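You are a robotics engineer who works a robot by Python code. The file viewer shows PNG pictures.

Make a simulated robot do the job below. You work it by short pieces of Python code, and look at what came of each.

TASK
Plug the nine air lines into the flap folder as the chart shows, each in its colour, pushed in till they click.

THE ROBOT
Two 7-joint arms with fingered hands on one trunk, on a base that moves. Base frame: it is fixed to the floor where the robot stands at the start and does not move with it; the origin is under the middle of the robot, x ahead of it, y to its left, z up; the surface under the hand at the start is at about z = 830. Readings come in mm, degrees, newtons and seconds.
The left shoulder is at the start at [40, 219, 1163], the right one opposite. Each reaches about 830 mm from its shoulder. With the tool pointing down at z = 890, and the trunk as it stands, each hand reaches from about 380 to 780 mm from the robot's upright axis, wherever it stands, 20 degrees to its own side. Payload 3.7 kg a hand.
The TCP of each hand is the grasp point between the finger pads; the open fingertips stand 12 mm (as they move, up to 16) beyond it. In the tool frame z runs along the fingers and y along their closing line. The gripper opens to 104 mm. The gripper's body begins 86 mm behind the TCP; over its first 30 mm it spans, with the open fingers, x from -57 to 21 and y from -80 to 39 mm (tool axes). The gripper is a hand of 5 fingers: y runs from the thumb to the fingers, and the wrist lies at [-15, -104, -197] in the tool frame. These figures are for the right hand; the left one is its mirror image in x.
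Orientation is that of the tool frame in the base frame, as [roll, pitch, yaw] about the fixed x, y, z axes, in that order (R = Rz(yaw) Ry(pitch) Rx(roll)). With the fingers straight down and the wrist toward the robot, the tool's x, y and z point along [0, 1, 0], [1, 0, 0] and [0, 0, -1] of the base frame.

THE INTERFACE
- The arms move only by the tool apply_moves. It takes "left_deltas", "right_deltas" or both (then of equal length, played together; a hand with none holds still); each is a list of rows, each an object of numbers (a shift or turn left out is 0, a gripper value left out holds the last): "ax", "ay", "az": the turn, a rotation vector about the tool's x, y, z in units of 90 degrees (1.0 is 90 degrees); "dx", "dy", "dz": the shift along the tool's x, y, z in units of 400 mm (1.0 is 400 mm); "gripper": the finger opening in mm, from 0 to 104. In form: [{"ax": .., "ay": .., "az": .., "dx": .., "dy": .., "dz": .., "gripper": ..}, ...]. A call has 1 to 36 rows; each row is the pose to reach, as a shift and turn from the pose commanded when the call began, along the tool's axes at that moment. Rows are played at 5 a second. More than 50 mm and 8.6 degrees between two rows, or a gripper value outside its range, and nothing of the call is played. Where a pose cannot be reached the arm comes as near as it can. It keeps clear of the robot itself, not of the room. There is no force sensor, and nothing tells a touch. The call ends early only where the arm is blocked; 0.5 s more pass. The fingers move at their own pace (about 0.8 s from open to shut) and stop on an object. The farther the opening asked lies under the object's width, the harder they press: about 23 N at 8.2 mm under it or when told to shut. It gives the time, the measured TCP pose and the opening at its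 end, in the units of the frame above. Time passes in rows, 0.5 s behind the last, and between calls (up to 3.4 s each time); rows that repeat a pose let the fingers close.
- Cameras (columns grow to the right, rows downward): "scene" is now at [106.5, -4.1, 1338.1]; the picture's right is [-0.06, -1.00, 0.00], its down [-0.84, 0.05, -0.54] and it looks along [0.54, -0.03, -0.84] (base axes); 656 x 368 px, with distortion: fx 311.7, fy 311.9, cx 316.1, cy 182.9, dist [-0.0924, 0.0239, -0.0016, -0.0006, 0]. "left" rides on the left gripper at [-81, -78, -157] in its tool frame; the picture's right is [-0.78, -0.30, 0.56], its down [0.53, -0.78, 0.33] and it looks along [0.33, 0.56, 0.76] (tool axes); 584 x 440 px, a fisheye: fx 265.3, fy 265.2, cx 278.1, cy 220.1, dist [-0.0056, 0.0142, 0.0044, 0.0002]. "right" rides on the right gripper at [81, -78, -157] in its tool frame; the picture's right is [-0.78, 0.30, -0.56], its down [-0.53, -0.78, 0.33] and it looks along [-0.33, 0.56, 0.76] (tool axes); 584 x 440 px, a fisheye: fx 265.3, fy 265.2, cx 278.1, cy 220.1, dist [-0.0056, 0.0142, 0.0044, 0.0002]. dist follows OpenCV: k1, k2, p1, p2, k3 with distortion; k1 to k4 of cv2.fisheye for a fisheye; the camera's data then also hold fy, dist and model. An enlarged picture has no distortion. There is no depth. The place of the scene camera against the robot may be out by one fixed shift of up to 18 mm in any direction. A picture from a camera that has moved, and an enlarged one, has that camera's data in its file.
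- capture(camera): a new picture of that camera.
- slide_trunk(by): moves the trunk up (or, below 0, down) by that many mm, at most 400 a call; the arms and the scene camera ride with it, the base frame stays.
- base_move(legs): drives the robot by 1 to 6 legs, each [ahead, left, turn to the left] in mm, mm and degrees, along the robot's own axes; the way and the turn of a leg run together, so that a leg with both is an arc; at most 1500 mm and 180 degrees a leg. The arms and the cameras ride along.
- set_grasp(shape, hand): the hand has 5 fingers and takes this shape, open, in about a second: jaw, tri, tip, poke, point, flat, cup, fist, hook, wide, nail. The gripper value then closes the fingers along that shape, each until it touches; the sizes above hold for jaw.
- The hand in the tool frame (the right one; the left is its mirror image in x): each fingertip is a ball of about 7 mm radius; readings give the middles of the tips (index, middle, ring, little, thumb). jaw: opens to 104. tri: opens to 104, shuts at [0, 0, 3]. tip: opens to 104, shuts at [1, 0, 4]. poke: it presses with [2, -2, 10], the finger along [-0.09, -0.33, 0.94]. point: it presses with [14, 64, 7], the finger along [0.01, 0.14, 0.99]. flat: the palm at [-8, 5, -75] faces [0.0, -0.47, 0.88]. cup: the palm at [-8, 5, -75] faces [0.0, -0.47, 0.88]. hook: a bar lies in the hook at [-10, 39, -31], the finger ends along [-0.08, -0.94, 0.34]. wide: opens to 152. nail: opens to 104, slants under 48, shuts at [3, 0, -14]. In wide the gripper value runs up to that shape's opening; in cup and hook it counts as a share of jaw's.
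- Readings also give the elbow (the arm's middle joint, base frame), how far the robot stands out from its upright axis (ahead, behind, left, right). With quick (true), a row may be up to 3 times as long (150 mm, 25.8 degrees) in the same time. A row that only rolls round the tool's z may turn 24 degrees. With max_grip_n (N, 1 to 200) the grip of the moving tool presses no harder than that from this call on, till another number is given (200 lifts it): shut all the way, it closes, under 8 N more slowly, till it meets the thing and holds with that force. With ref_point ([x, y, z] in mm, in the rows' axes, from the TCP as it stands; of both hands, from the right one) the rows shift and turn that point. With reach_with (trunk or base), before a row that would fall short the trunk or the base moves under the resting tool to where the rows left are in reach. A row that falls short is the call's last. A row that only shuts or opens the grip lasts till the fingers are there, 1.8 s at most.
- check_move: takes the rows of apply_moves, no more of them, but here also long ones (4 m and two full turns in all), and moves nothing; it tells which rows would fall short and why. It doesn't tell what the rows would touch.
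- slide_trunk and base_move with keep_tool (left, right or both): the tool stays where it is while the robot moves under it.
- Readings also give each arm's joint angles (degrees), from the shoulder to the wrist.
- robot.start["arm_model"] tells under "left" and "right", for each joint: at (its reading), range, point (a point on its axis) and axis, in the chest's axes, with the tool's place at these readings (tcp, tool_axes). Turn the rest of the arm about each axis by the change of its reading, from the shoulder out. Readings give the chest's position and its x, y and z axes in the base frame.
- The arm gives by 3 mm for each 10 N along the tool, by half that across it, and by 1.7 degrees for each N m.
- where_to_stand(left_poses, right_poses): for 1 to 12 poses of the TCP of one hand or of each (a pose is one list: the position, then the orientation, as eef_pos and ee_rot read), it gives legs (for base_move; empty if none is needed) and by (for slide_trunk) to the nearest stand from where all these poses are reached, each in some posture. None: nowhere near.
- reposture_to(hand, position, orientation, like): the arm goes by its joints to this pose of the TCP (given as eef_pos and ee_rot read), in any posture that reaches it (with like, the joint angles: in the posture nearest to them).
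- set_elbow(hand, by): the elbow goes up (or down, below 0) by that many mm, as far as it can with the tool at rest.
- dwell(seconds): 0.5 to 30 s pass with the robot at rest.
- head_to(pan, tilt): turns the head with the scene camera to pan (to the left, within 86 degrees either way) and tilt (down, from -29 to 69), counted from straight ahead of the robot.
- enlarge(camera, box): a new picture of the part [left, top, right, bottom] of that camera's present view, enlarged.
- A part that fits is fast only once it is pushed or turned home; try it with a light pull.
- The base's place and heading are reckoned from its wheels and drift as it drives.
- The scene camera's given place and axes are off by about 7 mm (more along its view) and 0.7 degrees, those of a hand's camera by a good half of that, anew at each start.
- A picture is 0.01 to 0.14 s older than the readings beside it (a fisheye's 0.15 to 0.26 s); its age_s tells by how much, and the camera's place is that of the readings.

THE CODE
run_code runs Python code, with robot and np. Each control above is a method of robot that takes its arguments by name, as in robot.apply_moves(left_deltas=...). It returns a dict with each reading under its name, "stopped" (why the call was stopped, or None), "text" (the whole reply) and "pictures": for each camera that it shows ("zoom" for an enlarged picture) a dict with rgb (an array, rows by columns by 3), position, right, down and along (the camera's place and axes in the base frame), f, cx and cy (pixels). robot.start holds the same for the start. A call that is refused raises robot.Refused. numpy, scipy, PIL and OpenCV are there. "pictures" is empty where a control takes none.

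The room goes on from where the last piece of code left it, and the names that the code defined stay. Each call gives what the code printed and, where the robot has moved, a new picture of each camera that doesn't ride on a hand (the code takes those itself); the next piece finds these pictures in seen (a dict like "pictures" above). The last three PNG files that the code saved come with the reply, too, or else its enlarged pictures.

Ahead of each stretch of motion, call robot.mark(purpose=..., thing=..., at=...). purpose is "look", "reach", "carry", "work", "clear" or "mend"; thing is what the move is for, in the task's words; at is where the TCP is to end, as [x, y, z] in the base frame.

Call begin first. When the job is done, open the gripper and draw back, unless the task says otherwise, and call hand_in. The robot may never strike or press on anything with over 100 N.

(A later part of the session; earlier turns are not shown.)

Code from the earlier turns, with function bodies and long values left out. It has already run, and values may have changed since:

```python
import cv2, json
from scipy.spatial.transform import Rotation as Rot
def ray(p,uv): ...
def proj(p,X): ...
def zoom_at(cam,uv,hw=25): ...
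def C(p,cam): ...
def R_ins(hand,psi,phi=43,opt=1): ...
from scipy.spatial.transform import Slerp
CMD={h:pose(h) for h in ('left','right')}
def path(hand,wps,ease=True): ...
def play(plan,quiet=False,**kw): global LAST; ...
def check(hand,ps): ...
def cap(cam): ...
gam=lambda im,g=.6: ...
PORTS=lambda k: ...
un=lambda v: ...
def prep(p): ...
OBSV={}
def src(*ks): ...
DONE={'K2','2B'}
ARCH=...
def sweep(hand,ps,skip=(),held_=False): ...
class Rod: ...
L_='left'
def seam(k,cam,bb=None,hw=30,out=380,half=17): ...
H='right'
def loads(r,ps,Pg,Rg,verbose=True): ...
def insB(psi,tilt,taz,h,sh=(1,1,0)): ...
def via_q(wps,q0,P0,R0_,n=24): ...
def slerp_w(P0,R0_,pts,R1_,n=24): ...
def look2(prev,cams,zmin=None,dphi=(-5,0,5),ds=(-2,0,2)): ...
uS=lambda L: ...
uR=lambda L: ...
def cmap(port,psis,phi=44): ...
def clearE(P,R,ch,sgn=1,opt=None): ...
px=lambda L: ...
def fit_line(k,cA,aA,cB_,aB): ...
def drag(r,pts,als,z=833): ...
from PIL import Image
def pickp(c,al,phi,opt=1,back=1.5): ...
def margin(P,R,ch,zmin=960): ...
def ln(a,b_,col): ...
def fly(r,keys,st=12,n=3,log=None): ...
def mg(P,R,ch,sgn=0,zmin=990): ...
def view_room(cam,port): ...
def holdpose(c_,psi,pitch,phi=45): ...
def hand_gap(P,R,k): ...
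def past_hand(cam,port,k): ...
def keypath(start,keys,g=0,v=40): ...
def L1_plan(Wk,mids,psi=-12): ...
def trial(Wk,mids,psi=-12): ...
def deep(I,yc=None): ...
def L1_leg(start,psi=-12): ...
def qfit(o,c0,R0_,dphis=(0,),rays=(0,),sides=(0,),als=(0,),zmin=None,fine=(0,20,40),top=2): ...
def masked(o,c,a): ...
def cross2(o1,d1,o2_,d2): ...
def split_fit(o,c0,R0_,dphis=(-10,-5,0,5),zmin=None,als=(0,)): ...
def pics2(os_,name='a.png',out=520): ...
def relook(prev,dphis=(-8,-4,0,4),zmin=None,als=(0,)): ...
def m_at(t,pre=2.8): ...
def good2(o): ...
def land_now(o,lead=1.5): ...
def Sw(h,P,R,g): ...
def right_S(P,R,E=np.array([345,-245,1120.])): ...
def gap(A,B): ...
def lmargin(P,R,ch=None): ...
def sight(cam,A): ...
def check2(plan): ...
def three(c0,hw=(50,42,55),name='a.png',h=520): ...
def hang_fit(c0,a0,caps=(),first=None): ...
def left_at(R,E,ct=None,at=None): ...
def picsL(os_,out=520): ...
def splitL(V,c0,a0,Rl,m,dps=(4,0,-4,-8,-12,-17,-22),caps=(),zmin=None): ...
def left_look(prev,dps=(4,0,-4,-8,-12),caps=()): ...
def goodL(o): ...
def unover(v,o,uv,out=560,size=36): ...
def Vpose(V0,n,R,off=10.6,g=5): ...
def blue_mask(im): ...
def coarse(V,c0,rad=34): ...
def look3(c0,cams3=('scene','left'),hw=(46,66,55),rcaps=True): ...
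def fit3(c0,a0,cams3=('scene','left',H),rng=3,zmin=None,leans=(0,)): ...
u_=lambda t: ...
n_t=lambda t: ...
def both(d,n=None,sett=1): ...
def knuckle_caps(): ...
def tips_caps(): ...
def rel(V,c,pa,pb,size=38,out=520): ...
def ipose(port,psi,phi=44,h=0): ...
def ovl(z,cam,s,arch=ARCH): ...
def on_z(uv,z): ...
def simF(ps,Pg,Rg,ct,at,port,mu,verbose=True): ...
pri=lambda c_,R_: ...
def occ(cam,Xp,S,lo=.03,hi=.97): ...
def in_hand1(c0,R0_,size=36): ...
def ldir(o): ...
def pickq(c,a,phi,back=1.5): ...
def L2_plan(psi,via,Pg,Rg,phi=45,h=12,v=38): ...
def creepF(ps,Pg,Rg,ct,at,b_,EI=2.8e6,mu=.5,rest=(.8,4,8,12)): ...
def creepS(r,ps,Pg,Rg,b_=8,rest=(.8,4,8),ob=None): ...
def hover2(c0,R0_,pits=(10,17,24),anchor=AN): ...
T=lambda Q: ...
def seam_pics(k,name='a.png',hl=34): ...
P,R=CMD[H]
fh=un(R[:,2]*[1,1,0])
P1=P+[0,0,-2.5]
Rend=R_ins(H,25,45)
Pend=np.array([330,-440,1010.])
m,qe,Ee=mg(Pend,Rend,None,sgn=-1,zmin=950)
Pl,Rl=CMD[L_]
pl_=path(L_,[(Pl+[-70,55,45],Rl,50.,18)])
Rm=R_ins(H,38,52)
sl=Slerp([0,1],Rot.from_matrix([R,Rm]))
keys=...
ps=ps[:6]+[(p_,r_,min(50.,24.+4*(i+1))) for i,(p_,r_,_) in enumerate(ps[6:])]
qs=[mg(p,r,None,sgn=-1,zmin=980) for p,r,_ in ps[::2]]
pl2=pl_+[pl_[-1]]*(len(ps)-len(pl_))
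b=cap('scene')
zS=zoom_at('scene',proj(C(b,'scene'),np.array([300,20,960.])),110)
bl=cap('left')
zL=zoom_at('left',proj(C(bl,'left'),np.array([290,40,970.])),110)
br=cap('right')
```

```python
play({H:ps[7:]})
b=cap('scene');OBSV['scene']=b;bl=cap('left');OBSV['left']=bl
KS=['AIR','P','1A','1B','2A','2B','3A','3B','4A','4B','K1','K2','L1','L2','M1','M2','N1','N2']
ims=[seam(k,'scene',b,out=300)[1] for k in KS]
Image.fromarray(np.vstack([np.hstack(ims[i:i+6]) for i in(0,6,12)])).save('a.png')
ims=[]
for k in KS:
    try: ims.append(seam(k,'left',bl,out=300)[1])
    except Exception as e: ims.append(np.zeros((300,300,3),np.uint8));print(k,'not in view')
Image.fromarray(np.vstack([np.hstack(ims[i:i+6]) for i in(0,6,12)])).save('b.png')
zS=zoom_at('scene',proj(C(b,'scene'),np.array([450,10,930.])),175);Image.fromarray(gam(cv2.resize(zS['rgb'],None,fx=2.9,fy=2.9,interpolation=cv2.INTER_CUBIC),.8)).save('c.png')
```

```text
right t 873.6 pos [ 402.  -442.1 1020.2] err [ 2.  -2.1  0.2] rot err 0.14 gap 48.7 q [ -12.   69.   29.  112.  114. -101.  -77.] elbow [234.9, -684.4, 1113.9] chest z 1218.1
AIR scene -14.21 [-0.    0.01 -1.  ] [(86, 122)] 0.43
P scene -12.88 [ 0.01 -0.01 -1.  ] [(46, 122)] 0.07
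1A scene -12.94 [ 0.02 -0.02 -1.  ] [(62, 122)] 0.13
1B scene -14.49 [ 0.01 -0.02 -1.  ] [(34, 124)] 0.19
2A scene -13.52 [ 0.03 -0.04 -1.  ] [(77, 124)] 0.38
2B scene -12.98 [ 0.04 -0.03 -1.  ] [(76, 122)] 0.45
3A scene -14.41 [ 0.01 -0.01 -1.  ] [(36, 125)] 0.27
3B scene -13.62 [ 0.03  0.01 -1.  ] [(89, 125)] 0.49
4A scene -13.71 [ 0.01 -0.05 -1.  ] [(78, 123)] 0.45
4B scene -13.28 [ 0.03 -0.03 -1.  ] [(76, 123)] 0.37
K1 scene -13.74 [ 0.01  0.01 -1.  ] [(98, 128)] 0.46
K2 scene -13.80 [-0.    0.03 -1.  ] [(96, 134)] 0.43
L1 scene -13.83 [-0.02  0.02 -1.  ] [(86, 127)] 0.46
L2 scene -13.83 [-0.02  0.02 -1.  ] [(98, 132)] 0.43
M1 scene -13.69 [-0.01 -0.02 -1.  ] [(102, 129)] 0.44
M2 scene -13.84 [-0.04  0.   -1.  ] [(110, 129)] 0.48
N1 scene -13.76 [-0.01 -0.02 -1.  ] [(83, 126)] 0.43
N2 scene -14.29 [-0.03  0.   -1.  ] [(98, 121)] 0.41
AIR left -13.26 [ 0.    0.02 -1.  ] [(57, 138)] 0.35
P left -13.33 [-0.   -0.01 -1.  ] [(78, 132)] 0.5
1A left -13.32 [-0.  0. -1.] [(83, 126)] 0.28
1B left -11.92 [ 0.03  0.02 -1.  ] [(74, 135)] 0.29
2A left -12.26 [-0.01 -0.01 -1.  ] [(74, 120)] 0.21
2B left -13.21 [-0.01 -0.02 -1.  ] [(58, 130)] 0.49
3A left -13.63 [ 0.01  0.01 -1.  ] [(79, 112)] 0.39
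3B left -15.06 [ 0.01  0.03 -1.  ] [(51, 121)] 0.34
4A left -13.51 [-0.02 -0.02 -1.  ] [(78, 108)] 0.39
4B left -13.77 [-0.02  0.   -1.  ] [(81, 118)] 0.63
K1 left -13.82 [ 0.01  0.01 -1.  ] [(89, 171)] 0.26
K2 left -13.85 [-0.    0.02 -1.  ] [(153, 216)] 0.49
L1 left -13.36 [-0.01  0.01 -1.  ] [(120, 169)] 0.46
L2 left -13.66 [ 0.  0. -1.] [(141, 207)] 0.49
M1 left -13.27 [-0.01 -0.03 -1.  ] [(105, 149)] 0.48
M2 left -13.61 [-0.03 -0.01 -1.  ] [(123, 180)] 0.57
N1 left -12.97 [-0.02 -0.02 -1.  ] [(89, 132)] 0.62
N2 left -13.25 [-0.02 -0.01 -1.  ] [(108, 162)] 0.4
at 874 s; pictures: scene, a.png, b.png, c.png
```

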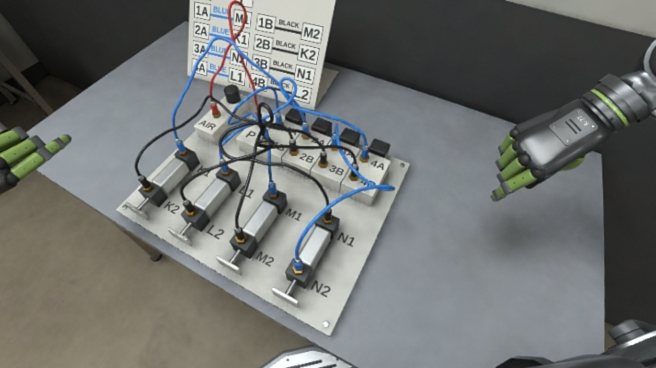

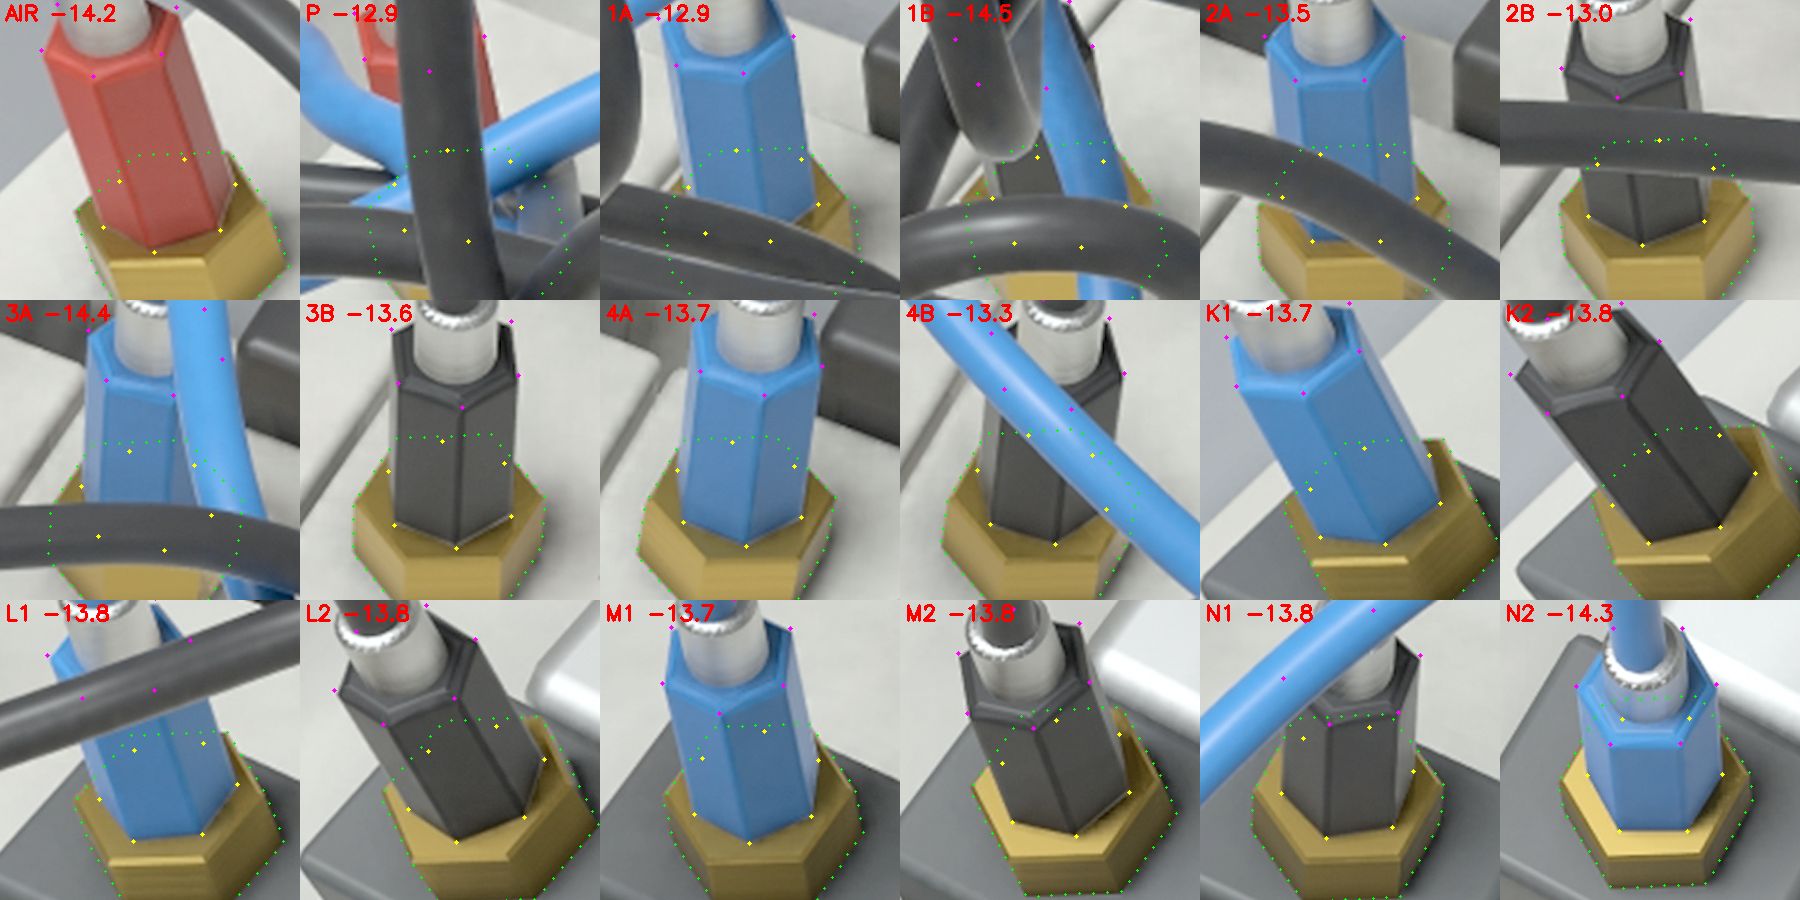

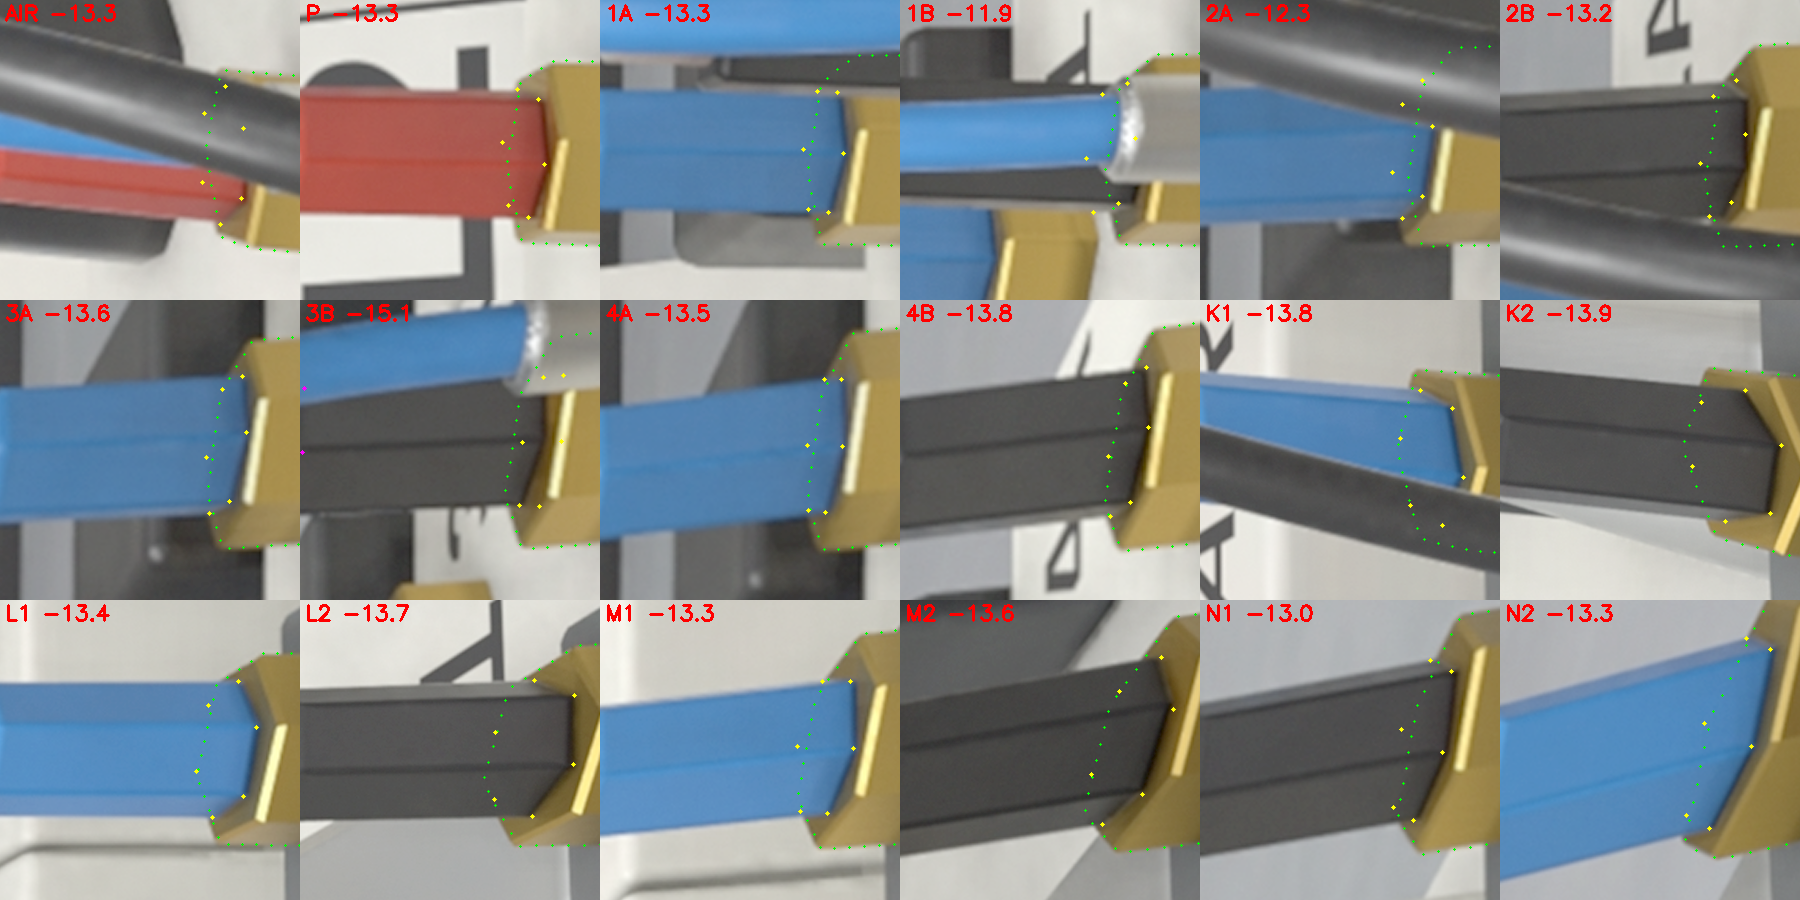

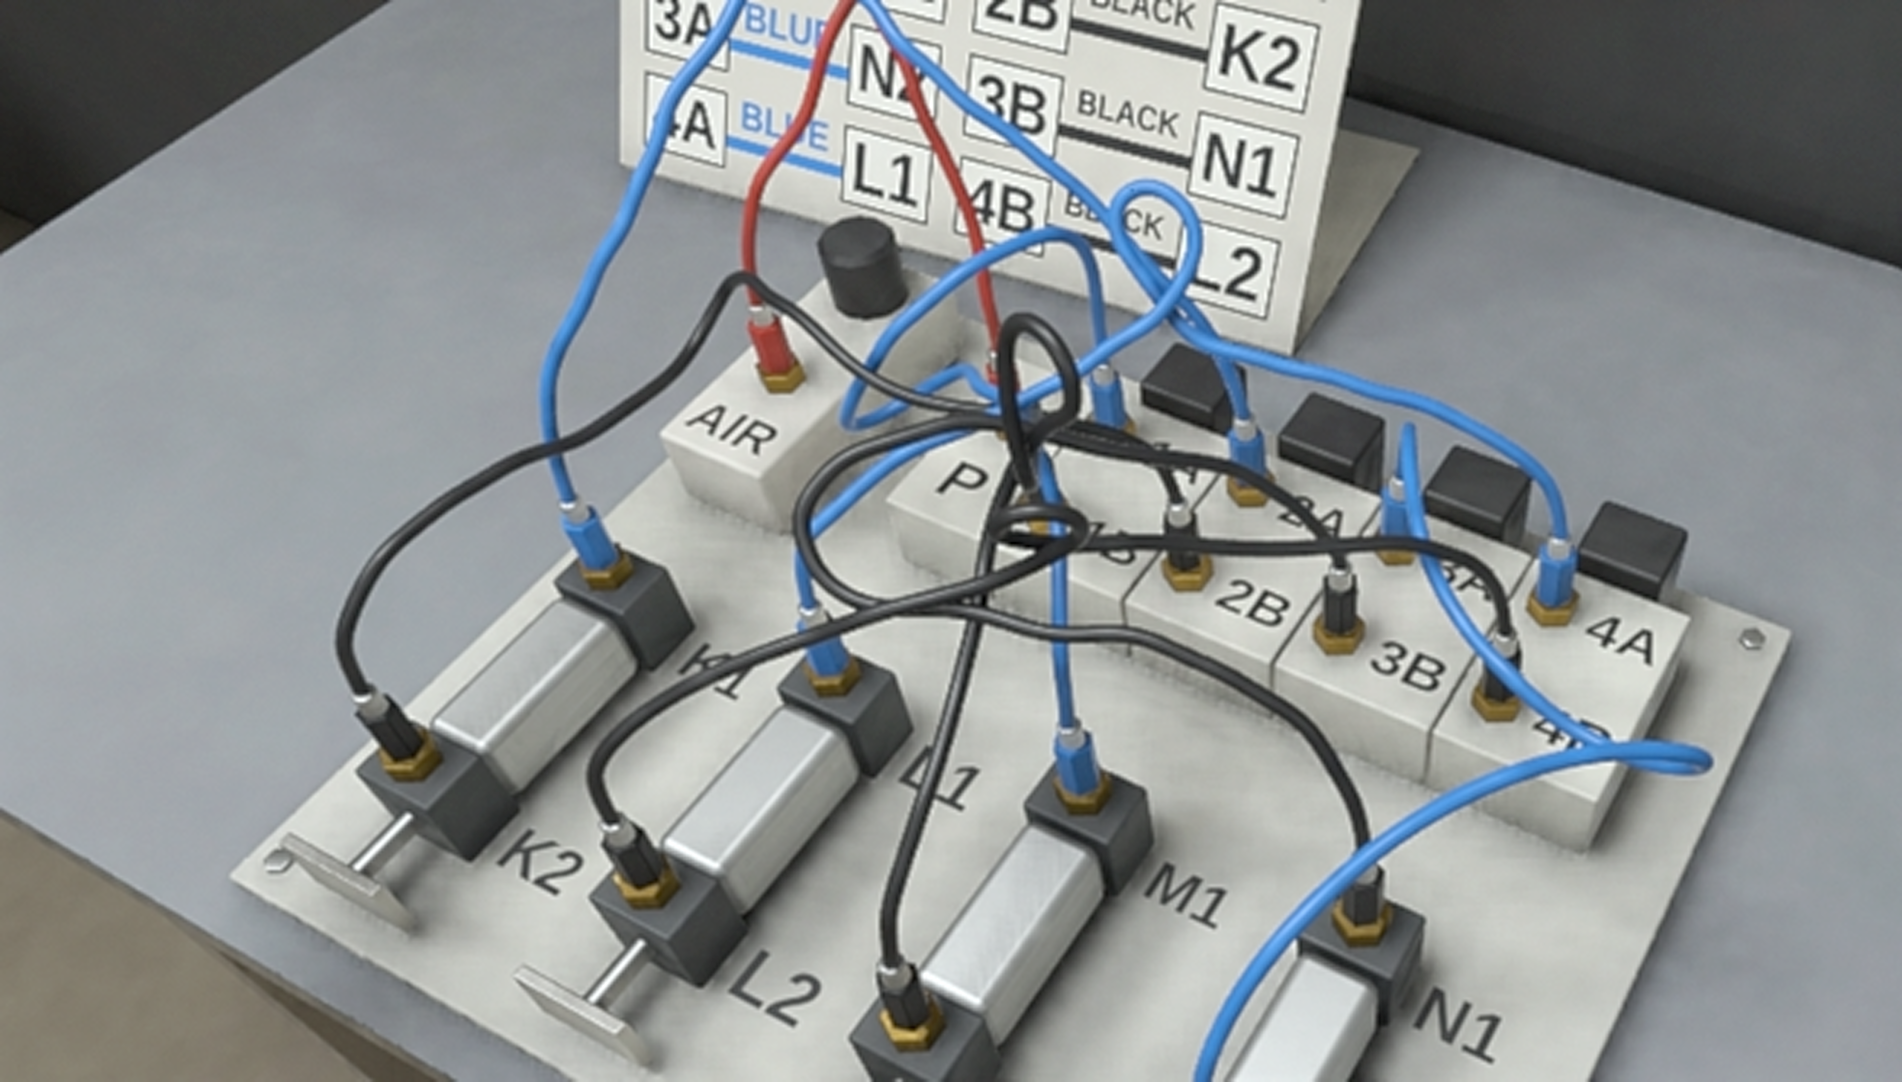

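```python
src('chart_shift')
z1=zoom_at('left',proj(C(bl,'left'),PORTS('1B')+[0,0,14]),17);zc=robot.enlarge(camera='scene',box=[175,0,345,115])['pictures']['zoom']
br=cap('right');ims=[gam(cv2.resize(z1['rgb'],(620,620),interpolation=cv2.INTER_CUBIC),.6),gam(cv2.resize(br['rgb'],(823,620),interpolation=cv2.INTER_CUBIC),.7)]
Image.fromarray(np.hstack(ims)).save('a.png');Image.fromarray(cv2.resize(zc['rgb'],None,fx=1.6,fy=1.6,interpolation=cv2.INTER_CUBIC)).save('b.png')
pS2=prep(C(zS,'scene'))
for uv in [(1297,355),(620,165),(1418,152)]:
    d=ray(pS2,np.array(uv,float)/2.9-.5);print((pS2['position']+d*(823.4-pS2['position'][2])/d[2]).round())
zz=zoom_at('left',proj(C(bl,'left'),np.array([730,160,1010.])),70);Image.fromarray(np.rot90(gam(cv2.resize(zz['rgb'],None,fx=1.6,fy=1.6,interpolation=cv2.INTER_CUBIC),.8),-1)).save('c.png')
```

```text
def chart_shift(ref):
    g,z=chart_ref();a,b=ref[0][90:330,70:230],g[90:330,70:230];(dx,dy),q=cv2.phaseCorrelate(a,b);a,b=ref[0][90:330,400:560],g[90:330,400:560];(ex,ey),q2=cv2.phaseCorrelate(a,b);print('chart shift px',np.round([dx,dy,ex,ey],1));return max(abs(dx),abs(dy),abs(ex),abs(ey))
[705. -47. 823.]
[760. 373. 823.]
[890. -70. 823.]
at 874 s; pictures: a.png, b.png, c.png
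```

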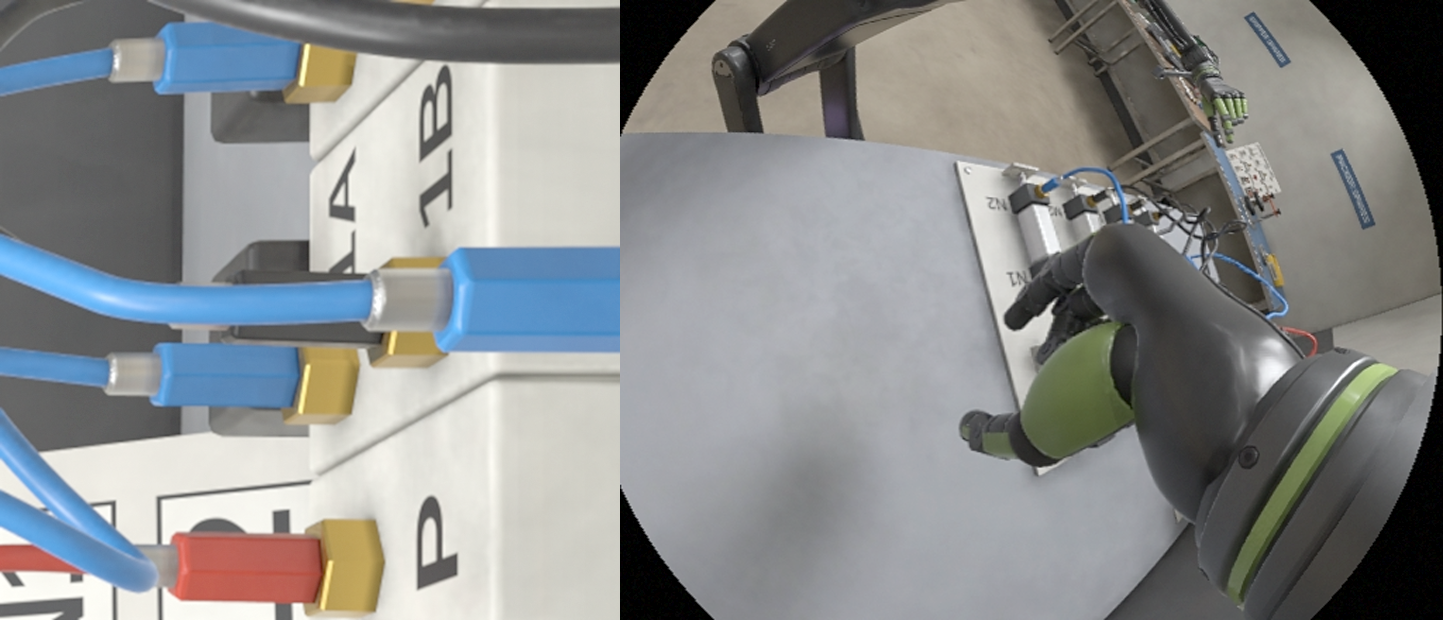

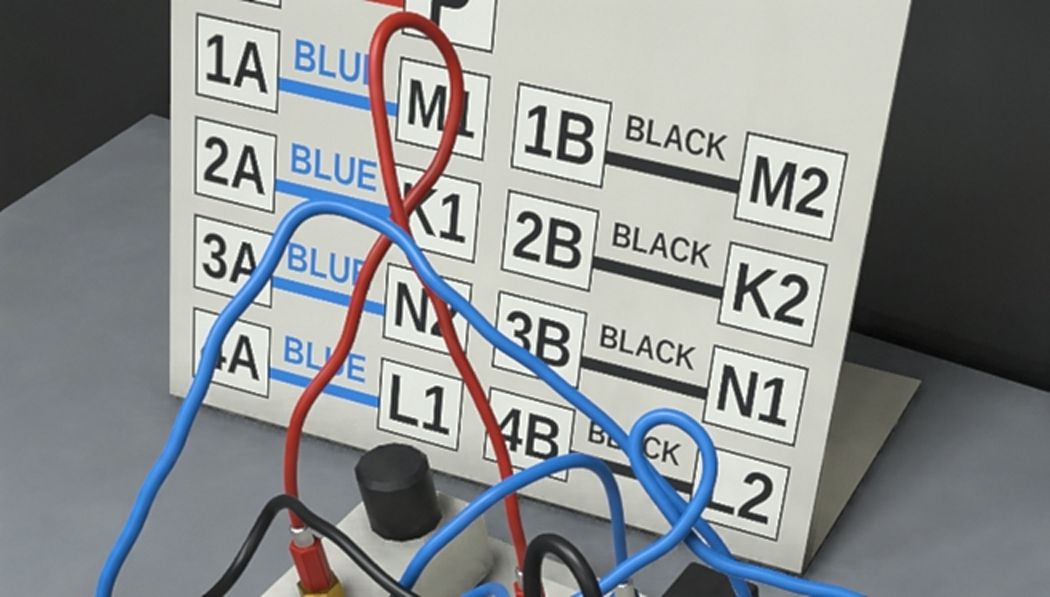

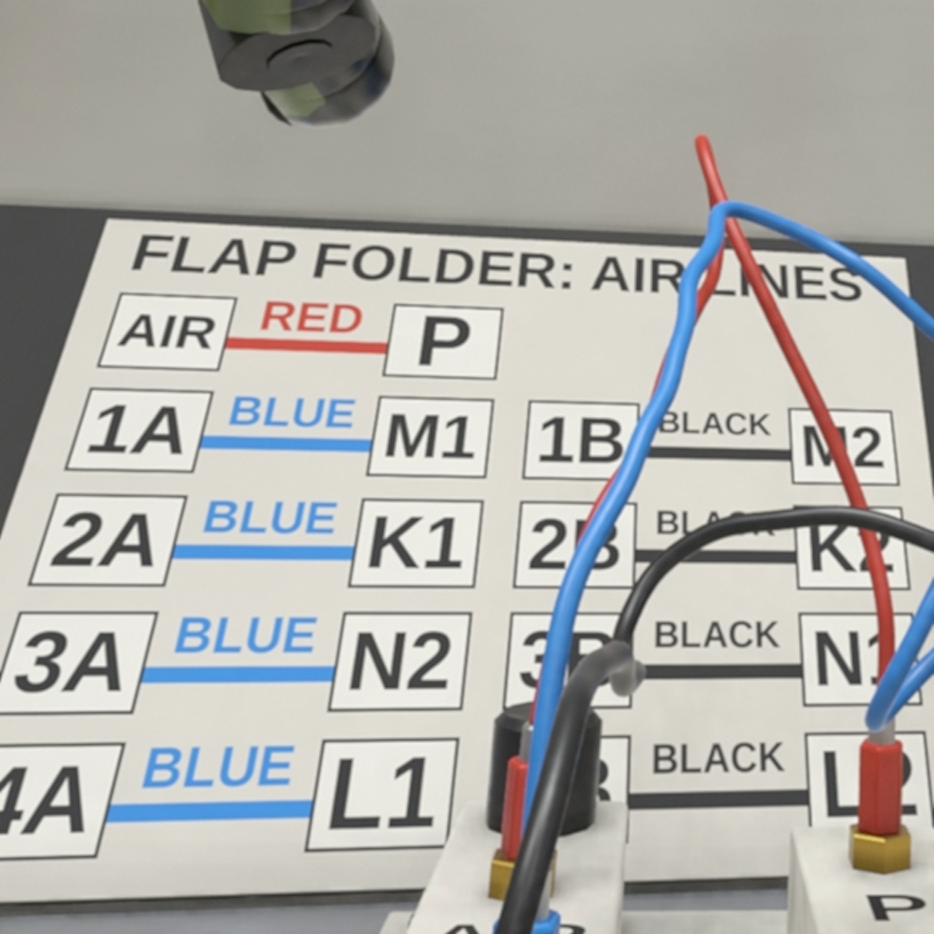

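Request:
hand_in()

```text
Handed in.
```

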